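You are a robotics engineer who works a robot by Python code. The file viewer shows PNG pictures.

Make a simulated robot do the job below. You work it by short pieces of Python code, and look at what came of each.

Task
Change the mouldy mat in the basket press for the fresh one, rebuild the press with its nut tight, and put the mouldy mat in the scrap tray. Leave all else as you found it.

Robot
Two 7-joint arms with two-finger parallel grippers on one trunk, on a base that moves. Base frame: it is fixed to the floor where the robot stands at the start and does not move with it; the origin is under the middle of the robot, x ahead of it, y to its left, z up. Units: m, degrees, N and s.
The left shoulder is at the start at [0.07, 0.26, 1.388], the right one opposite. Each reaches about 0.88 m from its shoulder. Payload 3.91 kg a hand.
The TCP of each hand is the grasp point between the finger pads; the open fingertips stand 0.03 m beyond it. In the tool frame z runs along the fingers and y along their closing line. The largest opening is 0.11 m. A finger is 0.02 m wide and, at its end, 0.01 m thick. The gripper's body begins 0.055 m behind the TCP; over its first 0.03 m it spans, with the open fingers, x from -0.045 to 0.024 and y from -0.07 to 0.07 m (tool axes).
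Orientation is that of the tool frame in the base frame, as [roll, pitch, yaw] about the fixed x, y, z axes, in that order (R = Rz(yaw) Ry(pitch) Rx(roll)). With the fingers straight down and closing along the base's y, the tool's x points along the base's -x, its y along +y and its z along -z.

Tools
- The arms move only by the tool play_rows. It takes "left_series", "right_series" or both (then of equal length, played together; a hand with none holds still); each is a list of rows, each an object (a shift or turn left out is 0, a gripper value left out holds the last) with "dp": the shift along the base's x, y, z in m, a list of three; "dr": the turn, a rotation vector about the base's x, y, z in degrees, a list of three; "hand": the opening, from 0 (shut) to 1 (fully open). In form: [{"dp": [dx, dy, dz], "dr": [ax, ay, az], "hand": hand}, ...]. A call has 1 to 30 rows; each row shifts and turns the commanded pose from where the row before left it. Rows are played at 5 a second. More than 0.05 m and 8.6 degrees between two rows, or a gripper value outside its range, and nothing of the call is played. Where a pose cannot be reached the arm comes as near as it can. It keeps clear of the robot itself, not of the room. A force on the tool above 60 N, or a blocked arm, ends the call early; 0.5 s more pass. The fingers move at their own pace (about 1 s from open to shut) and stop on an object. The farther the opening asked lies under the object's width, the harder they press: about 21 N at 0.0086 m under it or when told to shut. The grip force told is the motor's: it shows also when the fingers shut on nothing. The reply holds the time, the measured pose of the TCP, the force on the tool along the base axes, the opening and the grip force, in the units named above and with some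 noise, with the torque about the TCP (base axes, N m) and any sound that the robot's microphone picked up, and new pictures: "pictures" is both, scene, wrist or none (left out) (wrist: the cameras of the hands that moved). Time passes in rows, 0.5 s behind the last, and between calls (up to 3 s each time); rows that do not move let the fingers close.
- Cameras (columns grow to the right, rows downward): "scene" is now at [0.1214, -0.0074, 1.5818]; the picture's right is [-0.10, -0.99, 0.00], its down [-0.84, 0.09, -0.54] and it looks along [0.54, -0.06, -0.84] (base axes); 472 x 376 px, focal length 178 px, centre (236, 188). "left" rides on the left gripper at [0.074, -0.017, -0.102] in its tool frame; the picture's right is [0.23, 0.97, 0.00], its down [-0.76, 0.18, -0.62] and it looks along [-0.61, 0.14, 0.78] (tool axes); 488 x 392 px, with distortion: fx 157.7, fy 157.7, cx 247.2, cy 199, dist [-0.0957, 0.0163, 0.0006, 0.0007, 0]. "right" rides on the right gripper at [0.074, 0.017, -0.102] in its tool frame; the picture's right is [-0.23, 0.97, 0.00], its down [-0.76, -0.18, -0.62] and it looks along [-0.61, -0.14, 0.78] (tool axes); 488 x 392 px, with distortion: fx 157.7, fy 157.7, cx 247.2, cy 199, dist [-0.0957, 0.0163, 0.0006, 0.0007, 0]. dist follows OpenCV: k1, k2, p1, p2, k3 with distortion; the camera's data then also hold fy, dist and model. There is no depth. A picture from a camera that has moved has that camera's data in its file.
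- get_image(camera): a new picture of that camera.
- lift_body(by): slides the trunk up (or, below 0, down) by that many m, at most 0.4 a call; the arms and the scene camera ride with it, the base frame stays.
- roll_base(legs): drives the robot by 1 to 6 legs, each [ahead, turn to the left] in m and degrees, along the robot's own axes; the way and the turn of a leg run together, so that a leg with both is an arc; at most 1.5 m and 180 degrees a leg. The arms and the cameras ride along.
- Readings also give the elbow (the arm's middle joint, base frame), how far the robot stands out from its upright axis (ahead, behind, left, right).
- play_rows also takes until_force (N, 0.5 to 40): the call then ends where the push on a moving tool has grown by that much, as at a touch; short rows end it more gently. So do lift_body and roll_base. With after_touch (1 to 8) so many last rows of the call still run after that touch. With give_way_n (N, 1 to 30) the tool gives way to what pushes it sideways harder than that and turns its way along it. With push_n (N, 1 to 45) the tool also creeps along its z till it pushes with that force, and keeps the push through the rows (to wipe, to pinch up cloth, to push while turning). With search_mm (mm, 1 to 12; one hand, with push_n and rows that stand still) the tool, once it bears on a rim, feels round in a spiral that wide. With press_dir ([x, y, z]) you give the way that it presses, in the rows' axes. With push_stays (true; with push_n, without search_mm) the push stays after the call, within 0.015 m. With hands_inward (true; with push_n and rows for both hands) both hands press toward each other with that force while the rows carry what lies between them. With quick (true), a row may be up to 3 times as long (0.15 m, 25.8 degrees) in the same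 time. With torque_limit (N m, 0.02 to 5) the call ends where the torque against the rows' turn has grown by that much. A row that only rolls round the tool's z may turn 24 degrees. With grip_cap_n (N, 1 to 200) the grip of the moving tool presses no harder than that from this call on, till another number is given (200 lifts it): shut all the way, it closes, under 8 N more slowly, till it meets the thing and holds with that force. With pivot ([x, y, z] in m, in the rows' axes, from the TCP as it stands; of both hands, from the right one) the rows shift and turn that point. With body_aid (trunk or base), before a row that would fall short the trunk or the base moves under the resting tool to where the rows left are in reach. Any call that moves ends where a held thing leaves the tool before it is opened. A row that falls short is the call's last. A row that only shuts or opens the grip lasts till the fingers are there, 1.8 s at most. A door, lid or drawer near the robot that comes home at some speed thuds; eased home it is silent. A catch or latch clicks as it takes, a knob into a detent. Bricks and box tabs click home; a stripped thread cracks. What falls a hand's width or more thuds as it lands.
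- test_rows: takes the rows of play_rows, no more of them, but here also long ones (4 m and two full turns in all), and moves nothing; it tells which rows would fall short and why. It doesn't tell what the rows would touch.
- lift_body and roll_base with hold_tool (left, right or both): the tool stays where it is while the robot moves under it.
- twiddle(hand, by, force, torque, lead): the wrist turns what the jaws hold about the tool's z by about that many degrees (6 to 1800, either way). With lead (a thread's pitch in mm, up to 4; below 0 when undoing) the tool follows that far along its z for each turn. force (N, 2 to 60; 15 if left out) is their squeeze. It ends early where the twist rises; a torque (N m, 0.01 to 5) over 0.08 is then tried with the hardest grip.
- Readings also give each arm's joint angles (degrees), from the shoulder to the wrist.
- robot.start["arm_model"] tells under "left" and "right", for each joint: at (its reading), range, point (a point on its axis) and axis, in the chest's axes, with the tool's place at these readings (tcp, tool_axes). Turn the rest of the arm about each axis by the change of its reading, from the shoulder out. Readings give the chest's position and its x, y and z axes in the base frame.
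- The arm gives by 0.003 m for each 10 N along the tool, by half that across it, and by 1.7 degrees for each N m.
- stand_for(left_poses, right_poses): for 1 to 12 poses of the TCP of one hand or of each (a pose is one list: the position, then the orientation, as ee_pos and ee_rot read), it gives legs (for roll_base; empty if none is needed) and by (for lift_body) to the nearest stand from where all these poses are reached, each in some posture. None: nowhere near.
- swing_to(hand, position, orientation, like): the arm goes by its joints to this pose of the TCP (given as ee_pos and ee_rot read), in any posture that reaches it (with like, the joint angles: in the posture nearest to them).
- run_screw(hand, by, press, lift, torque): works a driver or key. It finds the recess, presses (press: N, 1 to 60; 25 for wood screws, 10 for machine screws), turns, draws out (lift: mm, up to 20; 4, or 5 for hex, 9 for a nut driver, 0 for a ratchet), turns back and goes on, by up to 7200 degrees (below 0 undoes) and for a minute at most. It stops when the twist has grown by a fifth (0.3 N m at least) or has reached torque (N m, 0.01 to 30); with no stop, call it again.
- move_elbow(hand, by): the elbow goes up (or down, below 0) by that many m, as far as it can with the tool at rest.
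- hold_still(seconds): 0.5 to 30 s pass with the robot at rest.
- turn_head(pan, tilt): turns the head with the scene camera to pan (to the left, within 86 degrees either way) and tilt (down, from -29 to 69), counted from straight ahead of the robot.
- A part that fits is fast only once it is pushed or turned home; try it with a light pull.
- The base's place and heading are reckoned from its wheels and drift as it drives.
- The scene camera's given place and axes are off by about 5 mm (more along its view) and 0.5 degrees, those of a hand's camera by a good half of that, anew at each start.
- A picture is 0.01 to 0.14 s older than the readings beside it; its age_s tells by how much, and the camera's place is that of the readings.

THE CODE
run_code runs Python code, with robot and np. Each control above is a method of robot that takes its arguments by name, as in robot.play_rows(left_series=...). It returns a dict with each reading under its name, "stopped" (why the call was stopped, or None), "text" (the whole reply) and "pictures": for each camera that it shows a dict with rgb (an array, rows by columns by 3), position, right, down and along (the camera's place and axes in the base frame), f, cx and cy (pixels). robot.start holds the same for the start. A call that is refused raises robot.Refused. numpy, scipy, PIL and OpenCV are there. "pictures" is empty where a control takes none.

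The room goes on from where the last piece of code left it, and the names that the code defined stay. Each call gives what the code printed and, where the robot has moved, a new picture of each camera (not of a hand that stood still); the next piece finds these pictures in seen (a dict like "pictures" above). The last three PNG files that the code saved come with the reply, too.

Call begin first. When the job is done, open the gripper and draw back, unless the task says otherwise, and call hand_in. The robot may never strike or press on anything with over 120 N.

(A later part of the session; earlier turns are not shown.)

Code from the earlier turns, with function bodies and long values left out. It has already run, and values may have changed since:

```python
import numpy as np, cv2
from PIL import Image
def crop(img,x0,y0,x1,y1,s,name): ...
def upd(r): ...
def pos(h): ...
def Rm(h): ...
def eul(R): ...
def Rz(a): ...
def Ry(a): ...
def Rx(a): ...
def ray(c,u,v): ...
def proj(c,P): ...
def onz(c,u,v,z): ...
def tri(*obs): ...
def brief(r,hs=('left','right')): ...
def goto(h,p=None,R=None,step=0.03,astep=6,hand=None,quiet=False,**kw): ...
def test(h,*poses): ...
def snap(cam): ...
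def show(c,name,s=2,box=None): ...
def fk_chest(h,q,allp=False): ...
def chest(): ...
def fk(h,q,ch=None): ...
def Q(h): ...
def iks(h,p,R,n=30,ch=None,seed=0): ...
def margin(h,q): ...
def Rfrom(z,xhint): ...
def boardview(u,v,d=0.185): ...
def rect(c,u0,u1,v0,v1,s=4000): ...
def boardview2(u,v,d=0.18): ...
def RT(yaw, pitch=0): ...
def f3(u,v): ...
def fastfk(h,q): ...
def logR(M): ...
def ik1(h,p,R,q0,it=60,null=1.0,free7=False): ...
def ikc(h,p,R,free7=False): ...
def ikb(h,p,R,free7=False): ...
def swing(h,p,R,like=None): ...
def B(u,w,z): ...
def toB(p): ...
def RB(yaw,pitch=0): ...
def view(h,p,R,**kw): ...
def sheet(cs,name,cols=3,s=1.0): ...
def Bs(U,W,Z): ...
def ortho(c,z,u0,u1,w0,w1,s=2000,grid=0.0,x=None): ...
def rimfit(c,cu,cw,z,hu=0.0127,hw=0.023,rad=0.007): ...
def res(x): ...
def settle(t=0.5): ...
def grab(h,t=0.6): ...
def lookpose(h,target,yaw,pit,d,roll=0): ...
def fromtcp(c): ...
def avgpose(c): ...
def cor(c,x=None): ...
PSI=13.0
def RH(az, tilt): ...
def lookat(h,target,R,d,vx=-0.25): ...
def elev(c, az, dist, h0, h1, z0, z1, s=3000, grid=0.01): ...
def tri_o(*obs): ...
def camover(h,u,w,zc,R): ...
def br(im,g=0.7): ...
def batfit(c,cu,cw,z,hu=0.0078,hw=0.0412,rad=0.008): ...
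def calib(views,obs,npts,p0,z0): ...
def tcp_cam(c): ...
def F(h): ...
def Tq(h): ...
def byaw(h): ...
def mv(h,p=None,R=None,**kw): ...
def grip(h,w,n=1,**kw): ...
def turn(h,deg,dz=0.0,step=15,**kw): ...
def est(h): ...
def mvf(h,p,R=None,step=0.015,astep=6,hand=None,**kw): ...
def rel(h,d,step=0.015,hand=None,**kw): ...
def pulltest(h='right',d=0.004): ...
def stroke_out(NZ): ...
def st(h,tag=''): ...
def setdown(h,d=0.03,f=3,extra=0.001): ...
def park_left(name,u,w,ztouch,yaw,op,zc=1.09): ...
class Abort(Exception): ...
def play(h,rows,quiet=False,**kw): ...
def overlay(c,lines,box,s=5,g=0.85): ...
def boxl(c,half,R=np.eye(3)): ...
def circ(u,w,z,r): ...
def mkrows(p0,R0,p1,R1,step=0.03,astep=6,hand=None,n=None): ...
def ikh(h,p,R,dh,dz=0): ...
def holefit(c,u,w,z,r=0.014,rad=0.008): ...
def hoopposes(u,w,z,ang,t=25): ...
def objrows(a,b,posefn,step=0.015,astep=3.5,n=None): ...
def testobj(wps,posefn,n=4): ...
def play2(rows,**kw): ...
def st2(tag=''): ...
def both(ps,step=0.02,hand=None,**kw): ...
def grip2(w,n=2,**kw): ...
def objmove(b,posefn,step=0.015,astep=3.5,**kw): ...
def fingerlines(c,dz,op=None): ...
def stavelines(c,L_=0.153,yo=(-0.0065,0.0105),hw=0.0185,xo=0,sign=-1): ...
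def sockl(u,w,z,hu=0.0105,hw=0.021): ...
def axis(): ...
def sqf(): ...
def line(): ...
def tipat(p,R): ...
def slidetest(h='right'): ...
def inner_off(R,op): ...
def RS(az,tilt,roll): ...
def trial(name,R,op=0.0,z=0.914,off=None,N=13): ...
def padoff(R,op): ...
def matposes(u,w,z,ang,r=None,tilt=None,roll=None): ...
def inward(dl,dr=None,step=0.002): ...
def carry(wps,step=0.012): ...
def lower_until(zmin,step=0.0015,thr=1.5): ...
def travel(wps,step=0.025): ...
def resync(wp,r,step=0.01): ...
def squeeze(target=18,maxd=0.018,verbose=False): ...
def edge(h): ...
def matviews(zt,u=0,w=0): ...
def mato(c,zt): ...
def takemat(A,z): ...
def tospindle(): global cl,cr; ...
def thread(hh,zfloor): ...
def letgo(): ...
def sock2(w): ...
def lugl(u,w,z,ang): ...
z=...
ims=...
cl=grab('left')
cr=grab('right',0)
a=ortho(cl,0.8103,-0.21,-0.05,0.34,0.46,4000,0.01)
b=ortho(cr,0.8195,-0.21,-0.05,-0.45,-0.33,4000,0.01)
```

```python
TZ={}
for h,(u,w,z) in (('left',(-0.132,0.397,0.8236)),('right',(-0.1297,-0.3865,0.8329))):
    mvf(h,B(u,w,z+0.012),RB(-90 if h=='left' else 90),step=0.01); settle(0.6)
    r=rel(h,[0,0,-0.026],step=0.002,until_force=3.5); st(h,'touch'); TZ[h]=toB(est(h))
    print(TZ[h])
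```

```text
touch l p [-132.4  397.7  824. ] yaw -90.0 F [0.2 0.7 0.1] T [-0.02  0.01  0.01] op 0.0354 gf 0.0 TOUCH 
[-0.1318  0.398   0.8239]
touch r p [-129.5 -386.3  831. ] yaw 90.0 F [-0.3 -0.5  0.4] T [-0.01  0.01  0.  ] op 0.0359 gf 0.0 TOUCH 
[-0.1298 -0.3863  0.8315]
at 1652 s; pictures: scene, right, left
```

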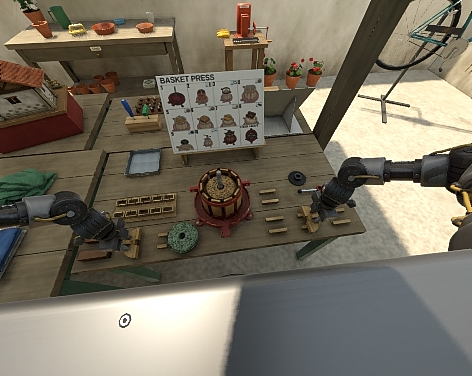

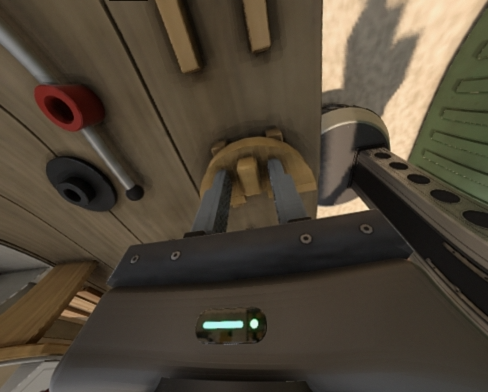

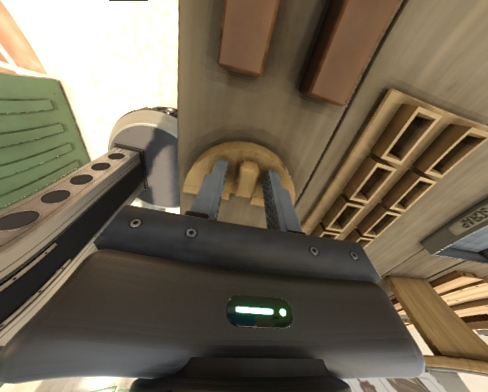

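```python
play2({'left':[{'dp':[0,0,0.0007]}],'right':[{'dp':[0,0,0.0007]}]})
grip2(0,3); st2()
play2({'left':[{'dp':[0,0,0.005]}]*4,'right':[{'dp':[0,0,0.005]}]*4}); st2()
play2({'left':[{'dp':[0,0,0.015]}]*4,'right':[{'dp':[0,0,0.015]}]*4})
cl=grab('left'); cr=grab('right',0); st2()
def halfl(c,off=0.0357,dz=0.031,r=0.0655,du=0):
    P=(c['tcp']+tcp_cam(c)[0])/2; R=c['R']; t=np.linspace(-np.pi/2,np.pi/2,30)
    arc=[P+R@np.array([-off+r*np.cos(a),du+r*np.sin(a),dz]) for a in t]
    return [np.array(arc+[arc[0]]),[P+R@np.array([-off+x,du+y,dz]) for x,y in ((0,0.012),(0.012,0.012),(0.012,-0.012),(0,-0.012))]]
ims=[overlay(c,halfl(c),(170,120,330,225),5,0.6) for c in (cl,cr)]
sheet(ims,'o1.png',cols=1)
```

```text
l p [-131.7  398.4  824.4] yaw -90.0 F [-0.3 -0.   1.1] T [ 0.01 -0.04  0.  ] op 0.0154 gf 21.0  
 r p [-128.5 -386.2  832.1] yaw 90.0 F [ 0.5 -0.   0.2] T [ 0.01 -0.01 -0.02] op 0.0152 gf 20.5  
 l p [-130.6  398.2  844.4] yaw -90.0 F [-0.3 -0.  -0.7] T [ 0.02  0.01 -0.03] op 0.0154 gf 20.8  
 r p [-130.4 -386.4  852.1] yaw 90.0 F [-0.2  0.6 -0.3] T [0.02 0.01 0.  ] op 0.0152 gf 21.0  
 l p [-132.2  397.7  904.9] yaw -90.0 F [-0.1 -0.6 -1.7] T [-0.01  0.    0.01] op 0.0154 gf 20.3  
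 r p [-130.8 -385.4  912.8] yaw 90.0 F [ 0.6 -0.4 -1. ] T [-0.02 -0.01  0.  ] op 0.0152 gf 21.8
at 1657 s; pictures: scene, right, left, o1.png
```

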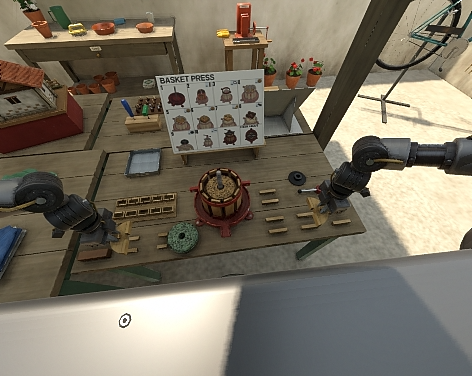

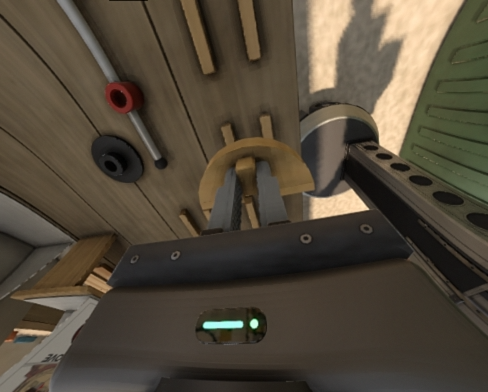

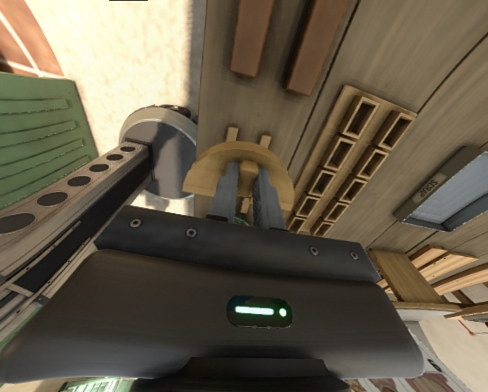

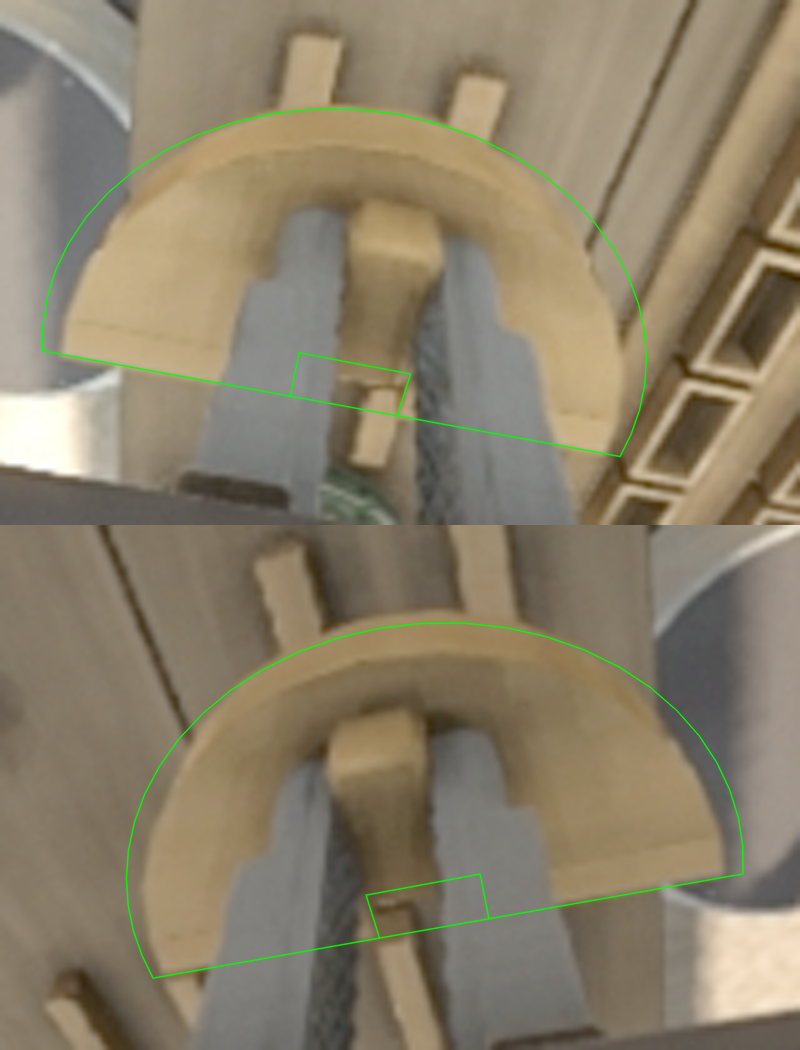

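```python
def sethalf(h,s,w):
    R=RB(-90*s)
    mv(h,B(-0.12,s*0.36,1.03),R,step=0.025)
    mv(h,B(0,s*0.09,1.03),R,step=0.025)
    mvf(h,B(0,s*0.052,1.015),R,step=0.01); settle(0.5)
    r=mvf(h,B(0,s*w,1.012),R,step=0.004,until_force=3.5); st(h,'in')
    c=grab(h); print(toB(est(h)))
    return c
c=sethalf('left',1,0.0368)
Image.fromarray(overlay(c,halfl(c,r=0.06)+[(circ(0,0,0.95,0.07),(0,255,255)),(circ(0,0,0.981,0.0085),(255,0,0))],(160,110,340,230),5,0.6)).save('o1.png')
```

```text
in l p [  -0.4   36.5 1011.7] yaw -90.0 F [ 0.3 -0.3 -1.2] T [-0.01  0.02 -0.04] op 0.0154 gf 21.4  
[-0.0004  0.0365  1.0121]
at 1666 s; pictures: scene, left, o1.png
```

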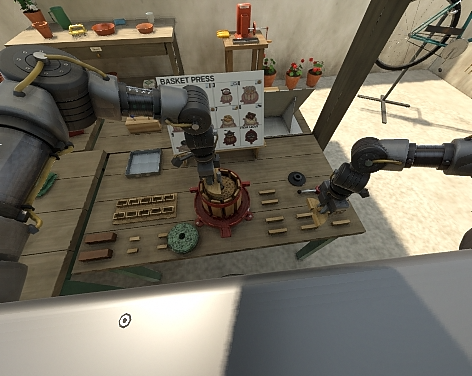

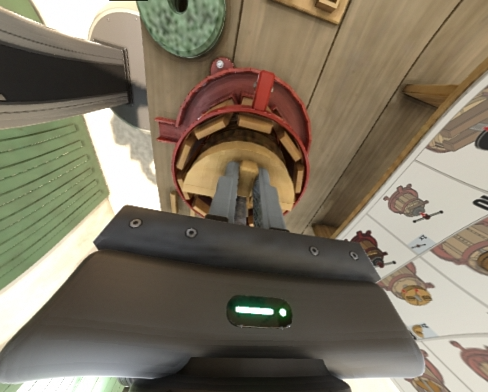

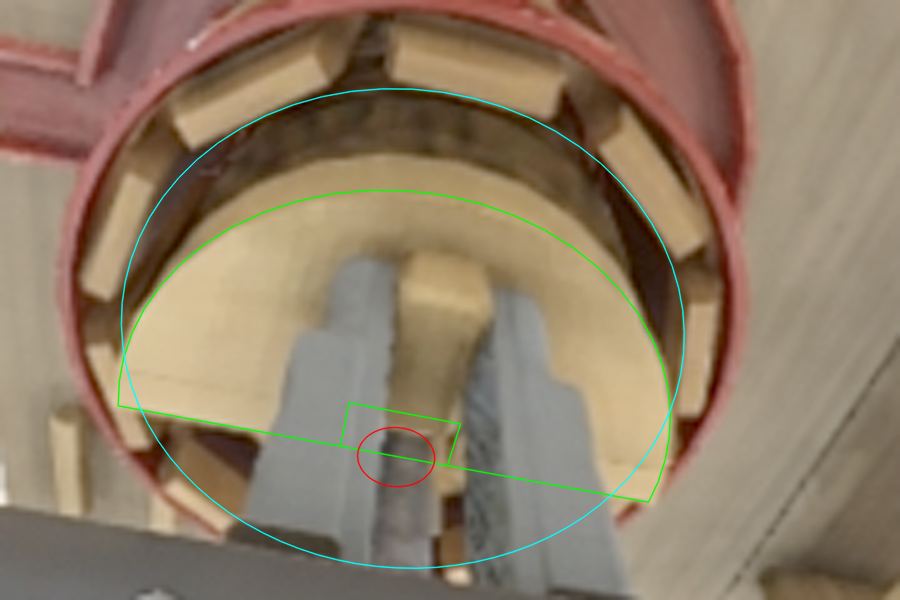

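```python
ok=setdown('left',0.036,f=3.5,extra=0.0005)
z=toB(pos('left'))[2]
if ok and z<0.987:
    grip('left',0.03,3); st('left')
    rel('left',[0,0,0.03],step=0.008); rel('left',[0,0.02,0.04],step=0.02)
    mv('left',B(-0.02,0.25,1.06),RB(-90),step=0.03)
    c=sethalf('right',-1,0.0362)
    Image.fromarray(overlay(c,halfl(c,r=0.06)+[(circ(0,0,0.95,0.07),(0,255,255)),(circ(0,0,0.981,0.0085),(255,0,0))],(160,110,340,230),5,0.6)).save('o1.png')
```

```text
down l p [ -0.5  36.3 984. ] yaw -90.0 F [ 0.1  0.7 -0.9] T [ 0.02 -0.   -0.01] op 0.0154 gf 21.0 TOUCH 
seat l p [ -0.5  36.1 983.8] yaw -89.9 F [ 0.4  0.4 -0.2] T [ 0.05 -0.    0.  ] op 0.0154 gf 21.1  
 l p [ -0.3  35.9 983.6] yaw -90.0 F [ 1.3  0.6 -0.4] T [-0.   -0.02  0.  ] op 0.0301 gf 0.0  
in r p [   0.1  -36.5 1013.4] yaw 90.0 F [-0.7 -0.  -0.6] T [0.02 0.01 0.  ] op 0.0152 gf 21.3  
[-0.0002 -0.0367  1.0137]
at 1685 s; pictures: scene, right, left, o1.png
```

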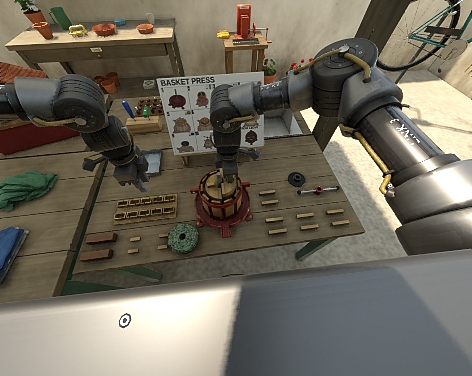

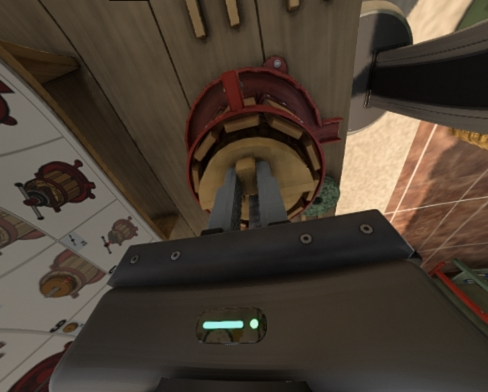

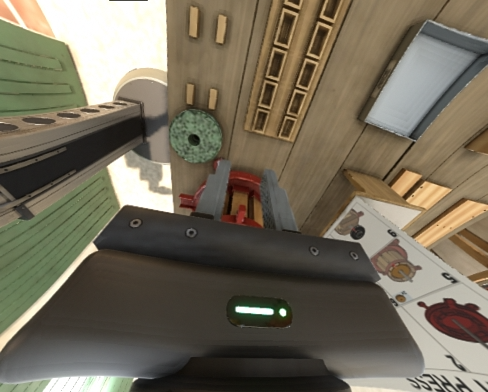

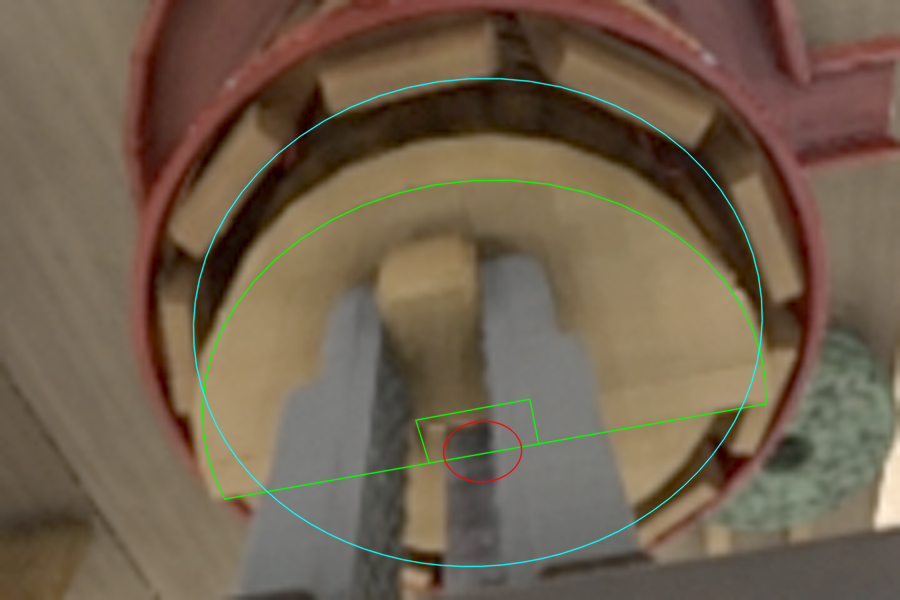

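```python
ok=setdown('right',0.037,f=3.5,extra=0.0005)
z=toB(pos('right'))[2]
if ok and z<0.987:
    rel('right',[0,0.001,0]); st('right')
    grip('right',0.03,3); st('right')
    rel('right',[0,0,0.03],step=0.008); rel('right',[0,0,0.05],step=0.02)
    mv('right',B(0.017,0.05,1.09),RB(90),step=0.02)
    c=grab('right')
    Image.fromarray(ortho(c,0.952,-0.1,0.1,-0.1,0.1,4000,0.02)).save('o1.png')
```

```text
down r p [  1.3 -37.8 981.9] yaw 90.0 F [-0.1 -0.2 -0.9] T [-0.01 -0.02  0.  ] op 0.0152 gf 20.6 TOUCH 
seat r p [  0.4 -38.6 983.1] yaw 90.0 F [-0.3 -0.1  0.9] T [ 0.04  0.   -0.01] op 0.0152 gf 21.0  
 r p [  0.4 -35.7 983.2] yaw 89.8 F [-0.5 -0.2 -0.3] T [ 0.01 -0.02 -0.03] op 0.0152 gf 20.9  
 r p [  0.5 -36.3 982.8] yaw 89.9 F [ 0.6 -0.2 -0.5] T [-0.01  0.    0.01] op 0.0304 gf 0.0
at 1695 s; pictures: scene, right, o1.png
```

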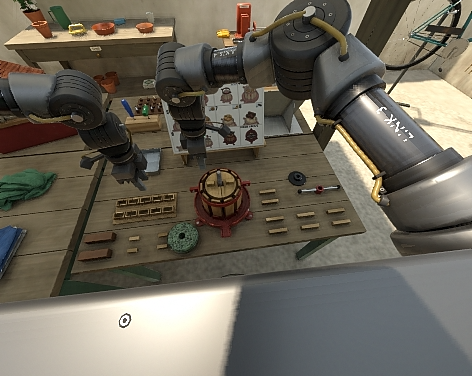

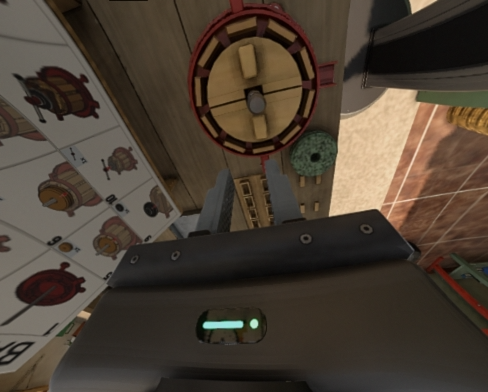

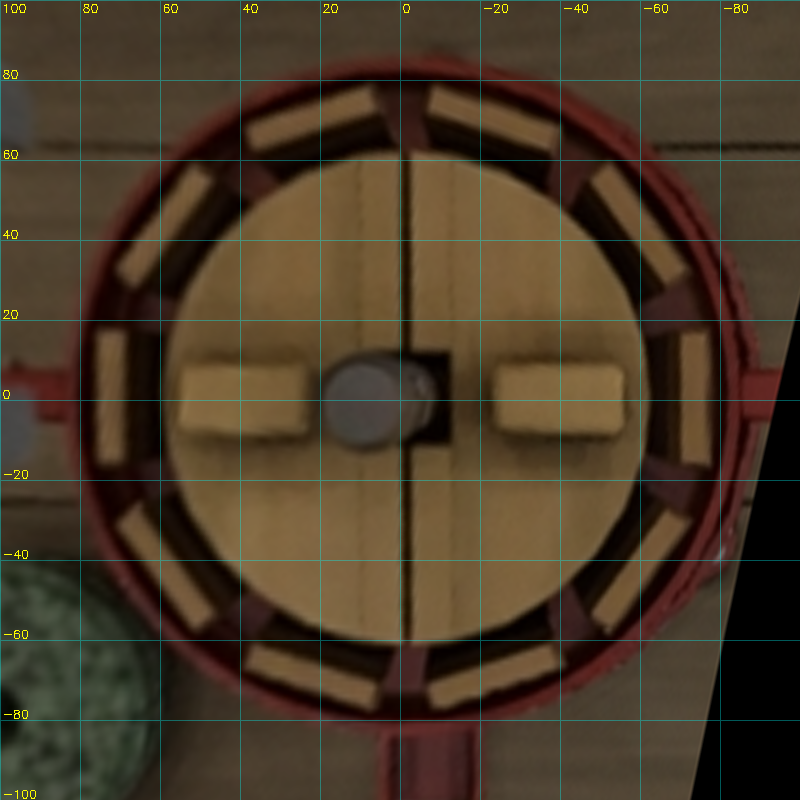

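```python
both({'right':(B(0.05,-0.28,1.08),RB(90)),'left':(B(-0.10,0.48,0.98),RB(-90))},step=0.03)
grip('left',0.05)
mv('left',B(-0.085,0.53,0.87),RB(-90),step=0.025)
c=grab('left'); st('left')
Image.fromarray(ortho(c,0.79,-0.2,-0.04,0.45,0.61,5000,0.01)).save('o1.png')
```

```text
l p [-82.7 529.9 871. ] yaw -90.1 F [-0.  -0.1 -0.5] T [ 0.01 -0.01  0.01] op 0.0505 gf 0.0
at 1701 s; pictures: scene, right, left, o1.png
```

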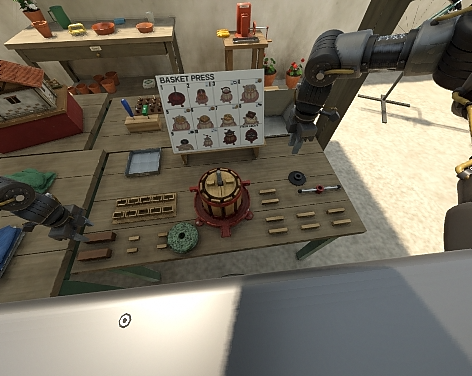

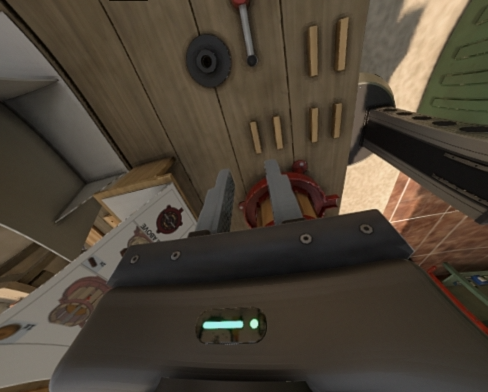

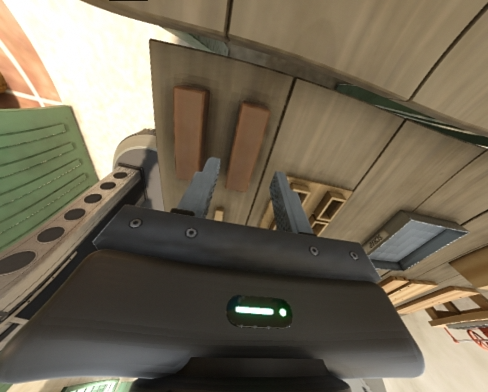

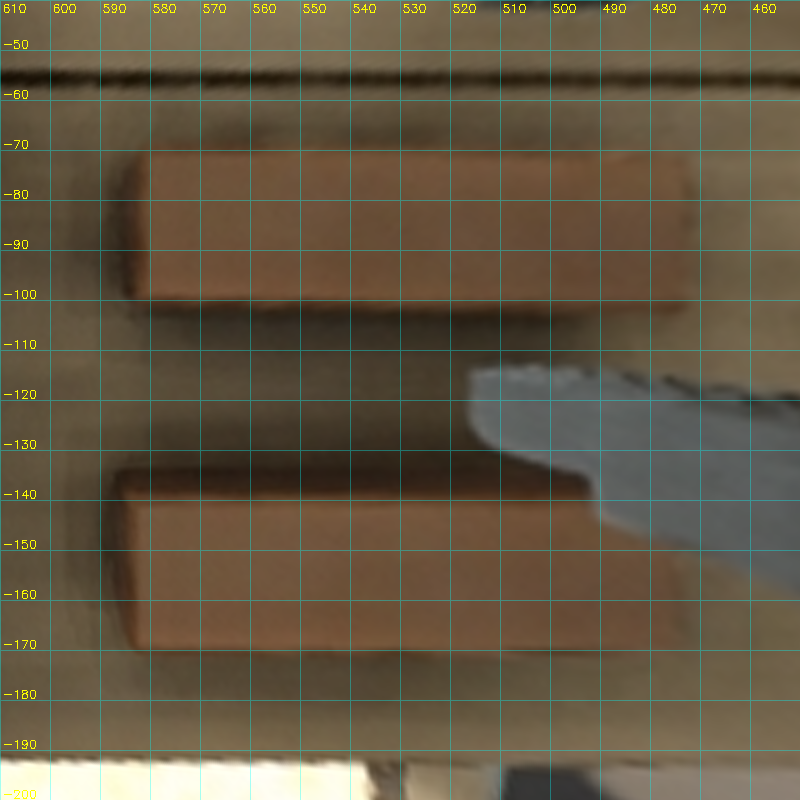

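```python
def blockl(c,xo=-0.023,zb=0.034):
    P=(c['tcp']+tcp_cam(c)[0])/2; R=c['R']
    return boxl(P+R@np.array([xo,0,zb-0.015]),[0.055,0.0152,0.015],R)
def takeblock(u,w):
    grip('left',0.046)
    mv('left',B(u,w+0.023,0.85),RB(-90),step=0.02)
    mvf('left',B(u,w+0.023,0.828),RB(-90),step=0.01); settle(0.5)
    r=rel('left',[0,0,0.7935-0.828],step=0.004,until_force=4); st('left')
    if r['stopped']: return None
    grip('left',0,3); st('left')
    rel('left',[0,0,0.02],step=0.005); rel('left',[0,0,0.04],step=0.012); st('left')
    c=grab('left')
    Image.fromarray(overlay(c,blockl(c,zb=0.0335),(180,110,320,230),6,0.7)).save('o1.png'); return c
c=takeblock(-0.0857,0.5265)
```

```text
l p [-85.2 550.  793.6] yaw -90.0 F [0.3 0.5 0.3] T [-0.02 -0.04 -0.02] op 0.0465 gf 0.0  
 l p [-84.8 550.2 793.5] yaw -90.0 F [-0.1 -0.3  0.8] T [ 0.    0.   -0.01] op 0.0319 gf 20.9  
 l p [-86.8 550.6 852.8] yaw -90.1 F [-0.1 -0.2 -0.7] T [ 0.01 -0.    0.02] op 0.0319 gf 21.0
at 1711 s; pictures: scene, left, o1.png
```

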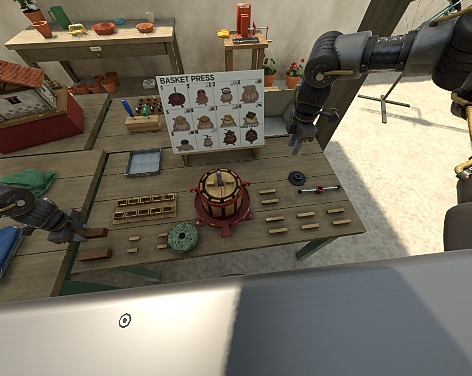

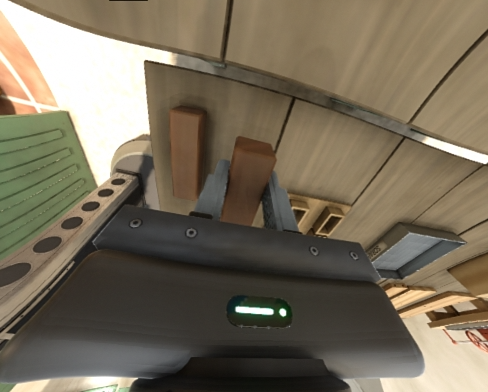

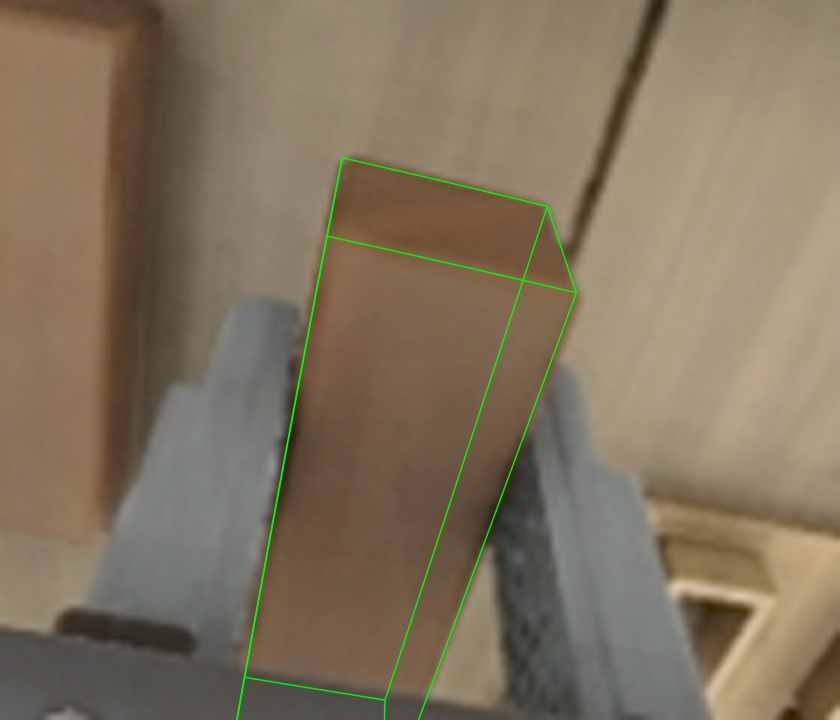

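```python
def overblock(s):
    R=RB(-90)
    path=[(B(-0.085,0.52,0.98),R),(B(s*0.04,0.25,1.03),R),(B(s*0.041,0.05,1.03),R)]
    for q in path: mv('left',*q,step=0.02)
    mvf('left',B(s*0.0405,0.0235,1.012),R,step=0.008)
    c=grab('left'); st('left'); print(toB(est('left')))
    kn=boxl(B(0,0.037,0.961),[0.008,0.015,0.009],Rz(PSI))
    Image.fromarray(overlay(c,blockl(c,zb=0.0335)+fingerlines(c,0.026)+[(l,(0,255,255)) for l in kn],(165,100,335,230),5,0.7)).save('o1.png'); return c
c=overblock(1)
```

```text
l p [  39.4   23.9 1012.1] yaw -90.1 F [ 0.6 -0.8 -1.1] T [0.03 0.01 0.01] op 0.0319 gf 20.9  
[0.0397 0.0236 1.0119]
at 1723 s; pictures: scene, left, o1.png
```

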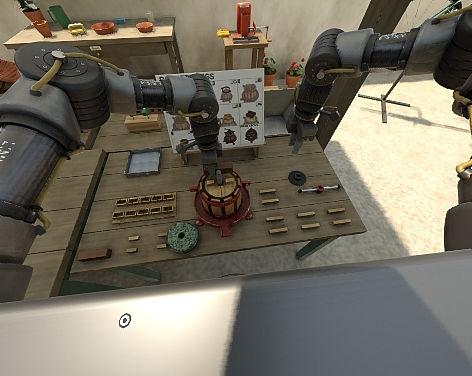

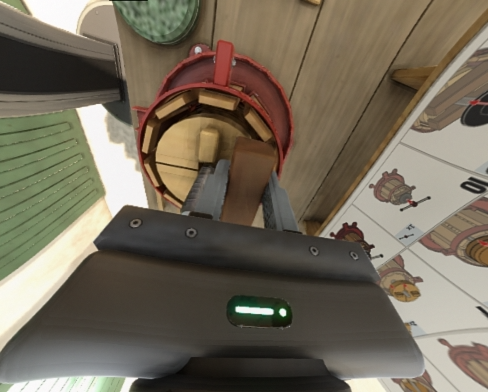

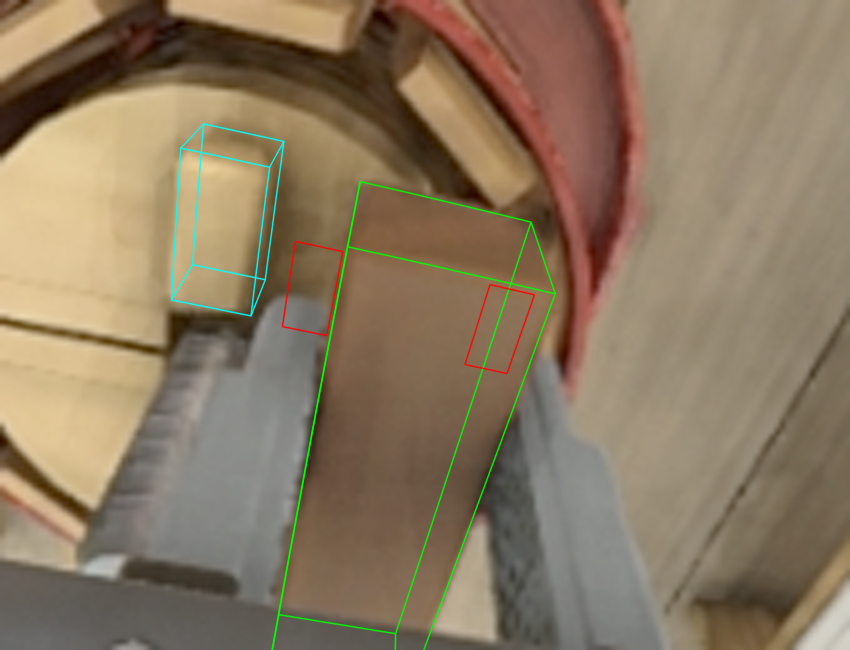

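```python
rel('left',[0.0005,0,0]); settle(0.5)
ok=setdown('left',0.032,f=3.5,extra=0.0005)
print(toB(est('left')))
```

```text
down l p [ 42.   24.  986.5] yaw -90.1 F [-0.1 -0.3 -0.2] T [-0.01  0.02  0.02] op 0.0319 gf 21.3 TOUCH 
seat l p [ 41.6  24.6 986.5] yaw -90.1 F [-0.1 -0.9 -0.2] T [ 0.01 -0.03  0.02] op 0.0319 gf 21.2  
[0.0416 0.0239 0.9867]
at 1727 s; pictures: scene, left
```

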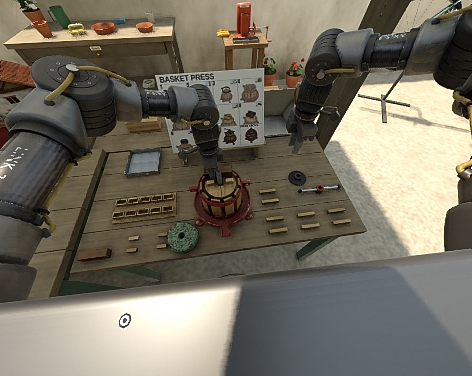

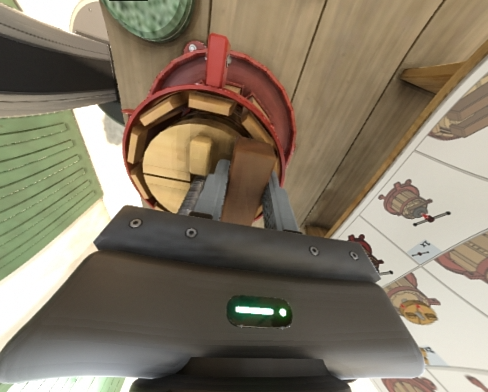

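```python
def slidein(s):
    grip('left',0.038,3); st('left')
    rel('left',[0,0,0.0155],step=0.004); st('left')
    grip('left',0,3); st('left')
    p=toB(est('left')); print(p)
    r=rel('left',[s*0.0287-p[0],0.023-p[1],0.0003],step=0.002,until_force=4); st('left'); print(toB(est('left')))
    grip('left',0.039,3); st('left')
    rel('left',[0,0,0.018],step=0.005); rel('left',[0,0.01,0.05],step=0.015)
slidein(1)
mv('left',B(0.0,0.0,1.09),RB(-90),step=0.02)
c=grab('left')
Image.fromarray(ortho(c,0.982,-0.1,0.1,-0.1,0.1,4000,0.01)).save('o1.png')
```

```text
l p [ 40.7  23.1 987.2] yaw -90.1 F [0.7 0.2 0.8] T [-0.   -0.02  0.  ] op 0.0376 gf 0.1  
 l p [  41.9   24.6 1001. ] yaw -90.1 F [0.  0.2 0.8] T [-0.01 -0.01 -0.01] op 0.0376 gf 0.1  
 l p [  42.4   24.5 1000.8] yaw -90.1 F [ 0.2 -0.3 -0.5] T [-0.01 -0.05  0.02] op 0.0313 gf 21.0  
[0.0422 0.0239 1.0012]
 l p [  27.5   24.4 1001.6] yaw -90.0 F [ 0.8 -0.3  0.1] T [-0.02 -0.05  0.  ] op 0.0313 gf 20.9  
[0.0274 0.0239 1.0011]
 l p [  27.4   23.8 1001.1] yaw -90.0 F [-0.1 -0.1  0.2] T [-0.   -0.02  0.01] op 0.0392 gf 0.0
at 1738 s; pictures: scene, left, o1.png
```

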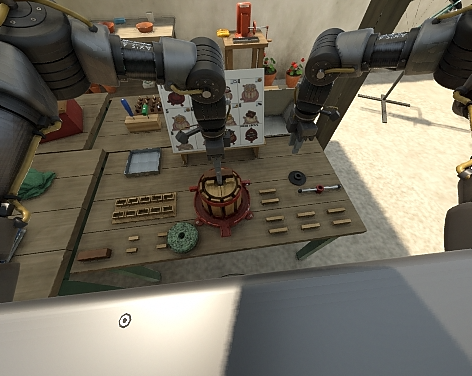

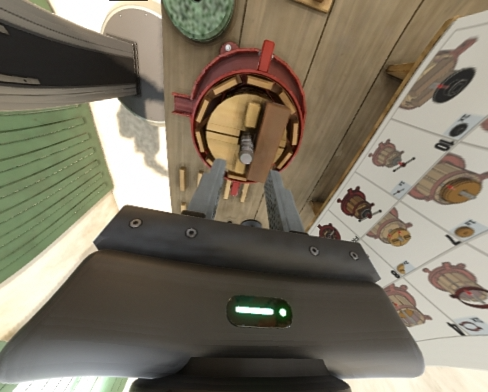

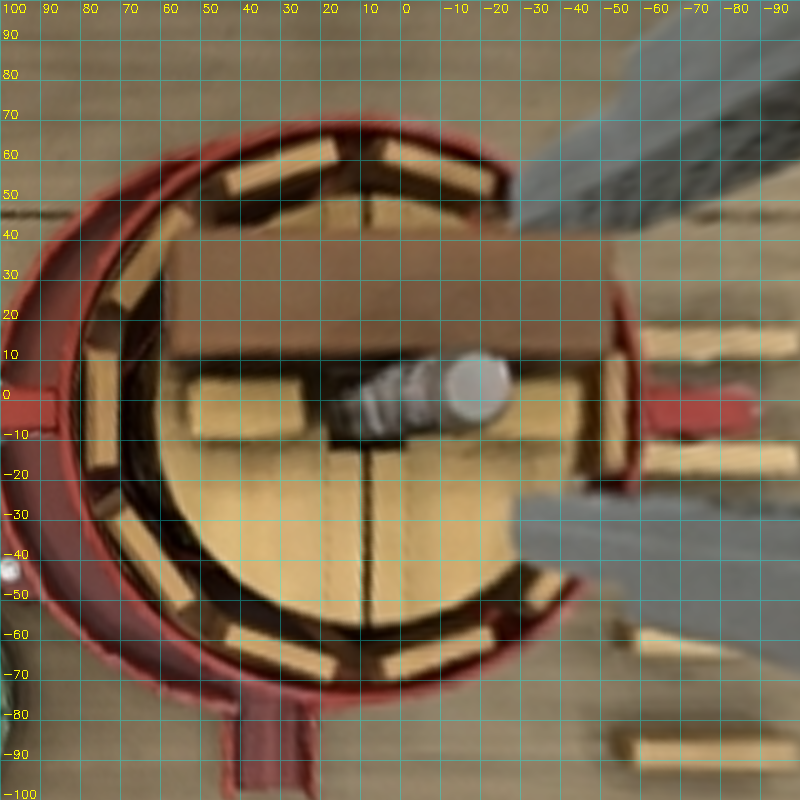

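```python
mv('left',B(-0.05,0.2,1.08),RB(-90),step=0.03)
mv('left',B(-0.155,0.53,0.95),RB(-90),step=0.03)
c=takeblock(-0.155,0.529)
```

```text
l p [-154.8  552.   791.6] yaw -90.1 F [-0.6  0.2  0.2] T [-0.01 -0.03 -0.05] op 0.0462 gf 0.0  
 l p [-155.3  552.1  793.9] yaw -90.0 F [ 0.1 -0.8  0.7] T [ 0.01 -0.02  0.02] op 0.0316 gf 21.4  
 l p [-155.1  550.4  853.6] yaw -90.1 F [-0.   0.7 -0.9] T [ 0.   -0.03  0.03] op 0.0316 gf 20.6
at 1755 s; pictures: scene, left, o1.png
```

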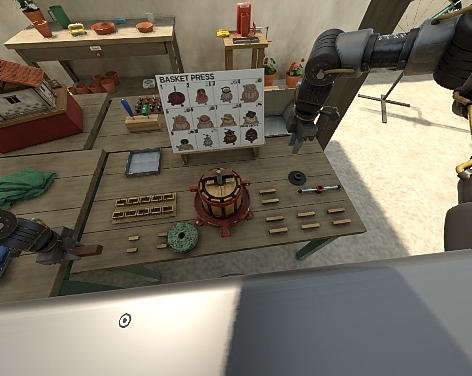

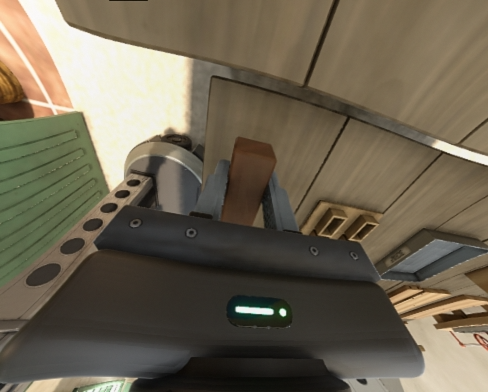

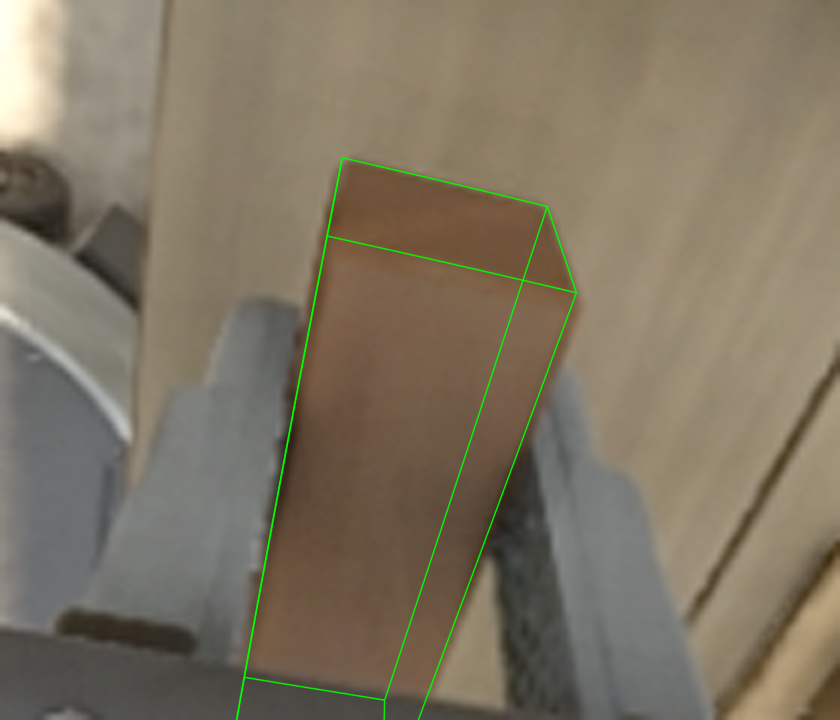

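```python
c=overblock(-1)
settle(0.5)
ok=setdown('left',0.032,f=3.5,extra=0.0005)
print(toB(est('left')))
```

```text
l p [ -40.    24.3 1012.1] yaw -89.5 F [-0.3 -0.2 -0.3] T [ 0.    0.   -0.01] op 0.0316 gf 21.5  
[-0.0401  0.0245  1.0124]
down l p [-40.2  23.9 984. ] yaw -89.5 F [ 0.1  0.5 -0.6] T [-0.03  0.02  0.02] op 0.0316 gf 21.5 TOUCH 
seat l p [-40.5  23.9 984. ] yaw -89.5 F [-0.7 -0.2  0.6] T [-0.06 -0.05 -0.02] op 0.0316 gf 20.9  
[-0.0402  0.0235  0.9843]
at 1770 s; pictures: scene, left, o1.png
```

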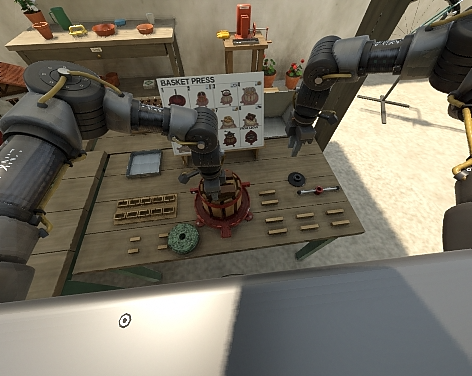

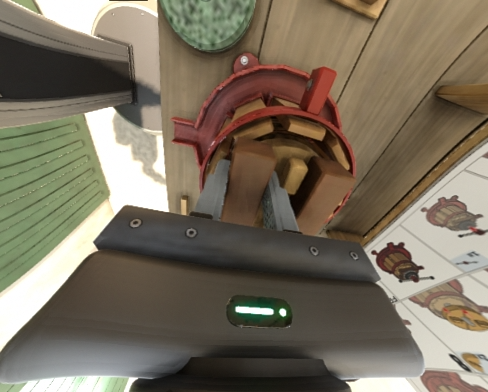

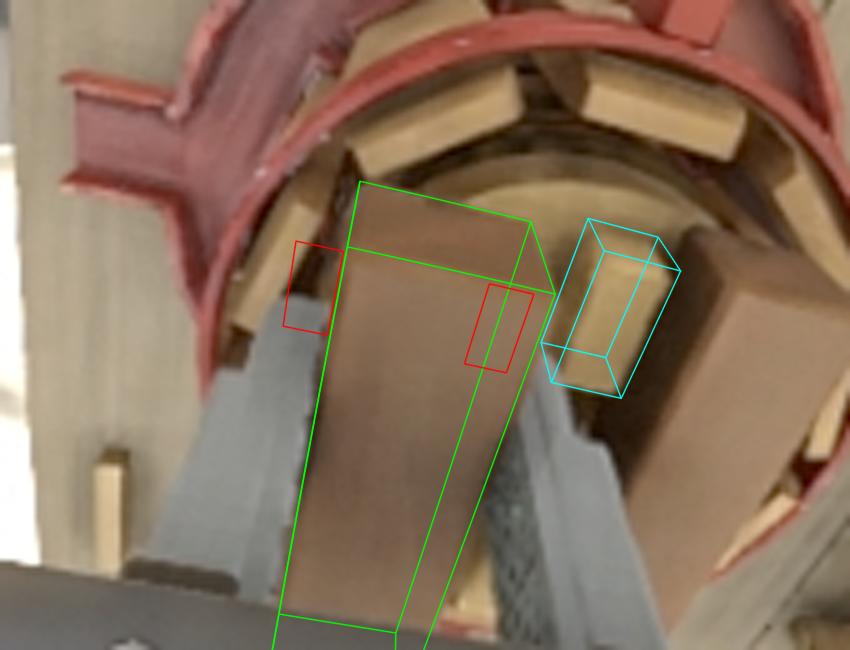

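```python
def slidein(s):
    grip('left',0.038,3); st('left')
    p=toB(est('left'))
    rel('left',[0,0,1.002-p[2]],step=0.004); st('left')
    grip('left',0,3); st('left')
    p=toB(est('left')); print(p)
    r=rel('left',[s*0.0283-p[0],0.023-p[1],0.0003],step=0.002,until_force=4); st('left'); print(toB(est('left')))
    grip('left',0.039,3); st('left')
    rel('left',[0,0,0.018],step=0.005); rel('left',[0,0.01,0.05],step=0.015)
slidein(-1)
mv('left',B(-0.017,-0.04,1.09),RB(-90),step=0.02)
c=grab('left')
Image.fromarray(ortho(c,0.982,-0.1,0.1,-0.1,0.1,4000,0.01)).save('o1.png')
```

```text
l p [-40.2  23.7 983.7] yaw -89.6 F [-0.2 -0.1  0.5] T [ 0.01 -0.01  0.01] op 0.0379 gf 0.1  
 l p [ -40.5   23.2 1002.5] yaw -89.7 F [0.3 1.  0.2] T [0.01 0.03 0.02] op 0.0379 gf 0.0  
 l p [ -40.2   23.1 1002.5] yaw -89.6 F [ 0.4  0.1 -0.9] T [-0.01 -0.04  0.03] op 0.0312 gf 21.1  
[-0.0402  0.023   1.0025]
 l p [ -29.1   24.3 1002.3] yaw -89.6 F [0.7 0.1 0.9] T [ 0.04  0.02 -0.01] op 0.0312 gf 21.3  
[-0.0292  0.0245  1.0023]
 l p [ -29.    24.7 1003.6] yaw -89.7 F [0.2 0.3 0.3] T [ 0.02  0.01 -0.02] op 0.0396 gf 0.1
at 1781 s; pictures: scene, left, o1.png
```

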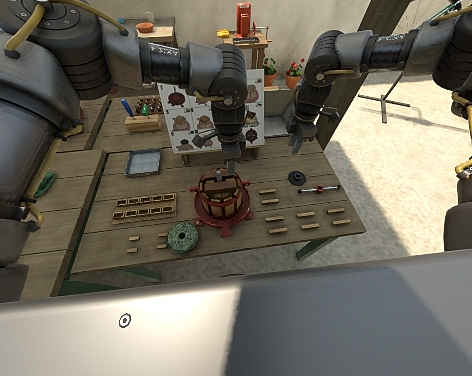

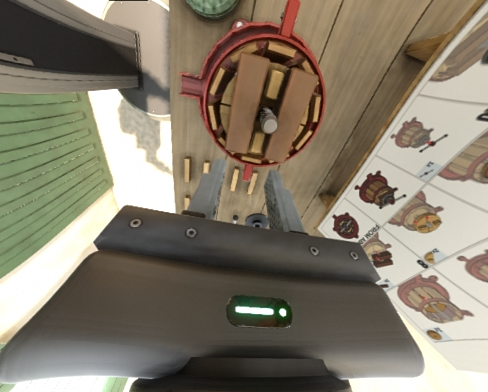

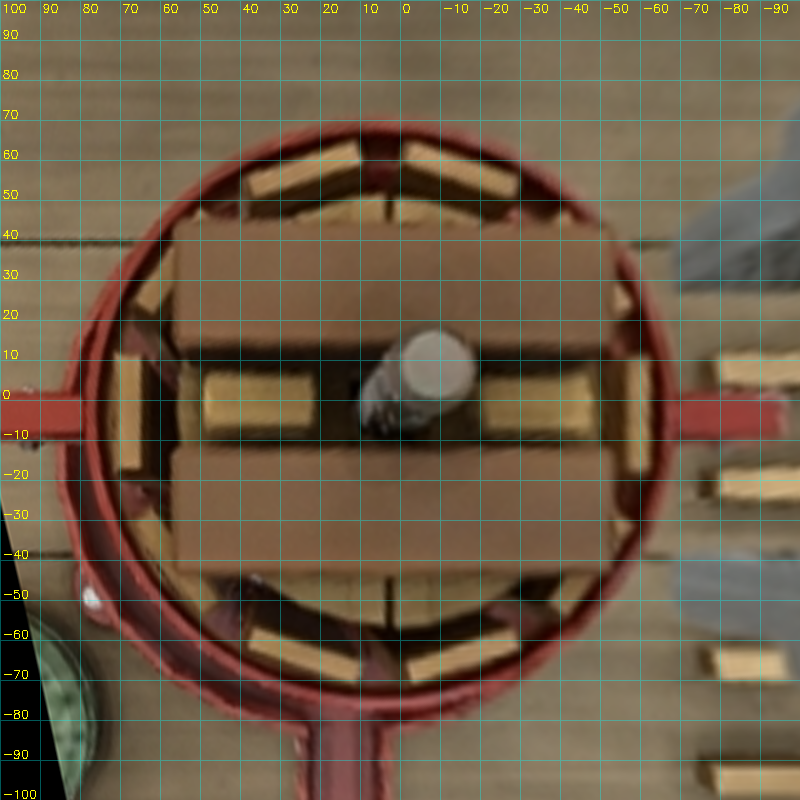

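```python
mv('left',B(-0.01,0.22,1.10),RB(-90,20),step=0.03)
mv('left',B(-0.017,0.17,1.05),RB(-90,60),step=0.03)
test('right',(B(0.1069,-0.4014,1.0),RB(135)),(B(0.1069,-0.4014,0.86),RB(180)),(B(0.1069,-0.4014,0.80),RB(180)))
mv('right',B(0.1069,-0.4014,1.0),RB(135),hand=0.06/0.11)
mv('right',B(0.1069,-0.4014,0.85),RB(180),step=0.025)
c=grab('right'); st('right')
im=ortho(c,0.786,0.05,0.16,-0.46,-0.35,6000,0.01)
Image.fromarray(im).save('o1.png')
```

```text
every row is in reach
 r p [ 104.9 -399.3  851.1] yaw 179.7 F [ 0.2 -1.   0.4] T [0.01 0.01 0.02] op 0.0603 gf 0.1
at 1792 s; pictures: scene, right, left, o1.png
```

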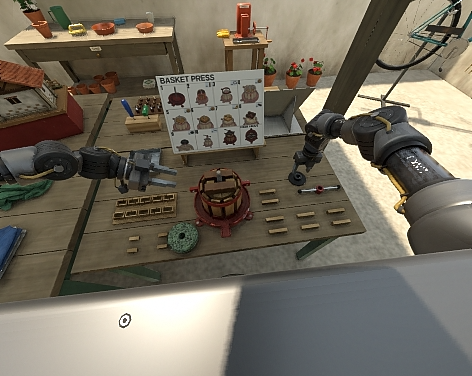

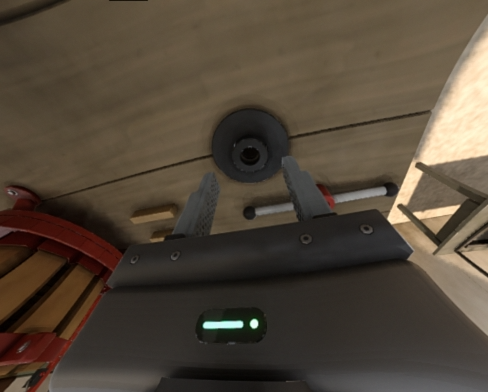

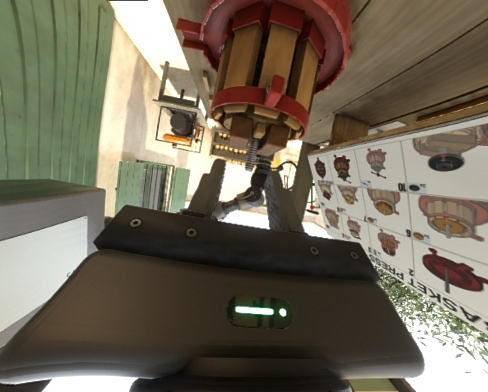

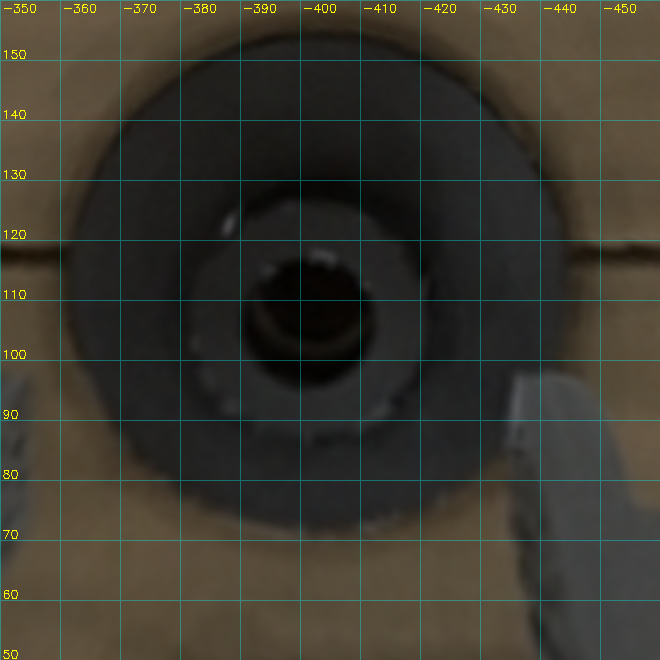

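```python
mvf('right',B(0.1063,-0.4015,0.822),RB(180),step=0.01); settle(0.5); st('right')
r=rel('right',[0,0,0.7995-0.822],step=0.003,until_force=4); st('right')
grip('right',0,3); st('right')
rel('right',[0,0,0.02],step=0.005); rel('right',[0,0,0.05],step=0.015); st('right')
c=grab('right')
def toolview(c,dz,h=0.05,s=6000,rs=(0.011,0.0195)):
    # rectified view of the plane dz beyond the TCP, in tool axes (x up, y right)
    P,R=tcp_cam(c); cc=cor(c); n=int(2*h*s)
    Y,X=np.meshgrid(-h+np.arange(n)/s,h-np.arange(n)/s)
    Pw=(P+X[...,None]*R[:,0]+Y[...,None]*R[:,1]+dz*R[:,2]).reshape(-1,3)
    uv=proj(cc,Pw).reshape(n,n,2).astype(np.float32)
    im=br(cv2.remap(c['rgb'],uv[...,0],uv[...,1],cv2.INTER_CUBIC),0.55).copy()
    for r_ in rs: cv2.circle(im,(n//2,n//2),int(r_*s),(0,255,0),1,cv2.LINE_AA)
    cv2.drawMarker(im,(n//2,n//2),(0,255,0),0,12)
    return im
Image.fromarray(toolview(c,0.0135)).save('o1.png')
```

```text
r p [ 107.1 -402.7  821.8] yaw -179.8 F [-0.3  0.7  0. ] T [0.02 0.01 0.04] op 0.0603 gf 0.0  
 r p [ 107.5 -400.9  798.6] yaw -179.7 F [-0.6  0.1  0.5] T [0.01 0.01 0.01] op 0.0603 gf 0.1  
 r p [ 106.9 -402.6  798.8] yaw -179.7 F [ 0.3  0.4 -0.4] T [-0.16  0.03  0.  ] op 0.0396 gf 21.4  
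 r p [ 108.3 -402.2  868.3] yaw -179.8 F [ 0.2  0.1 -4.5] T [-0.   -0.02 -0.04] op 0.0396 gf 21.2
at 1800 s; pictures: scene, right, o1.png
```

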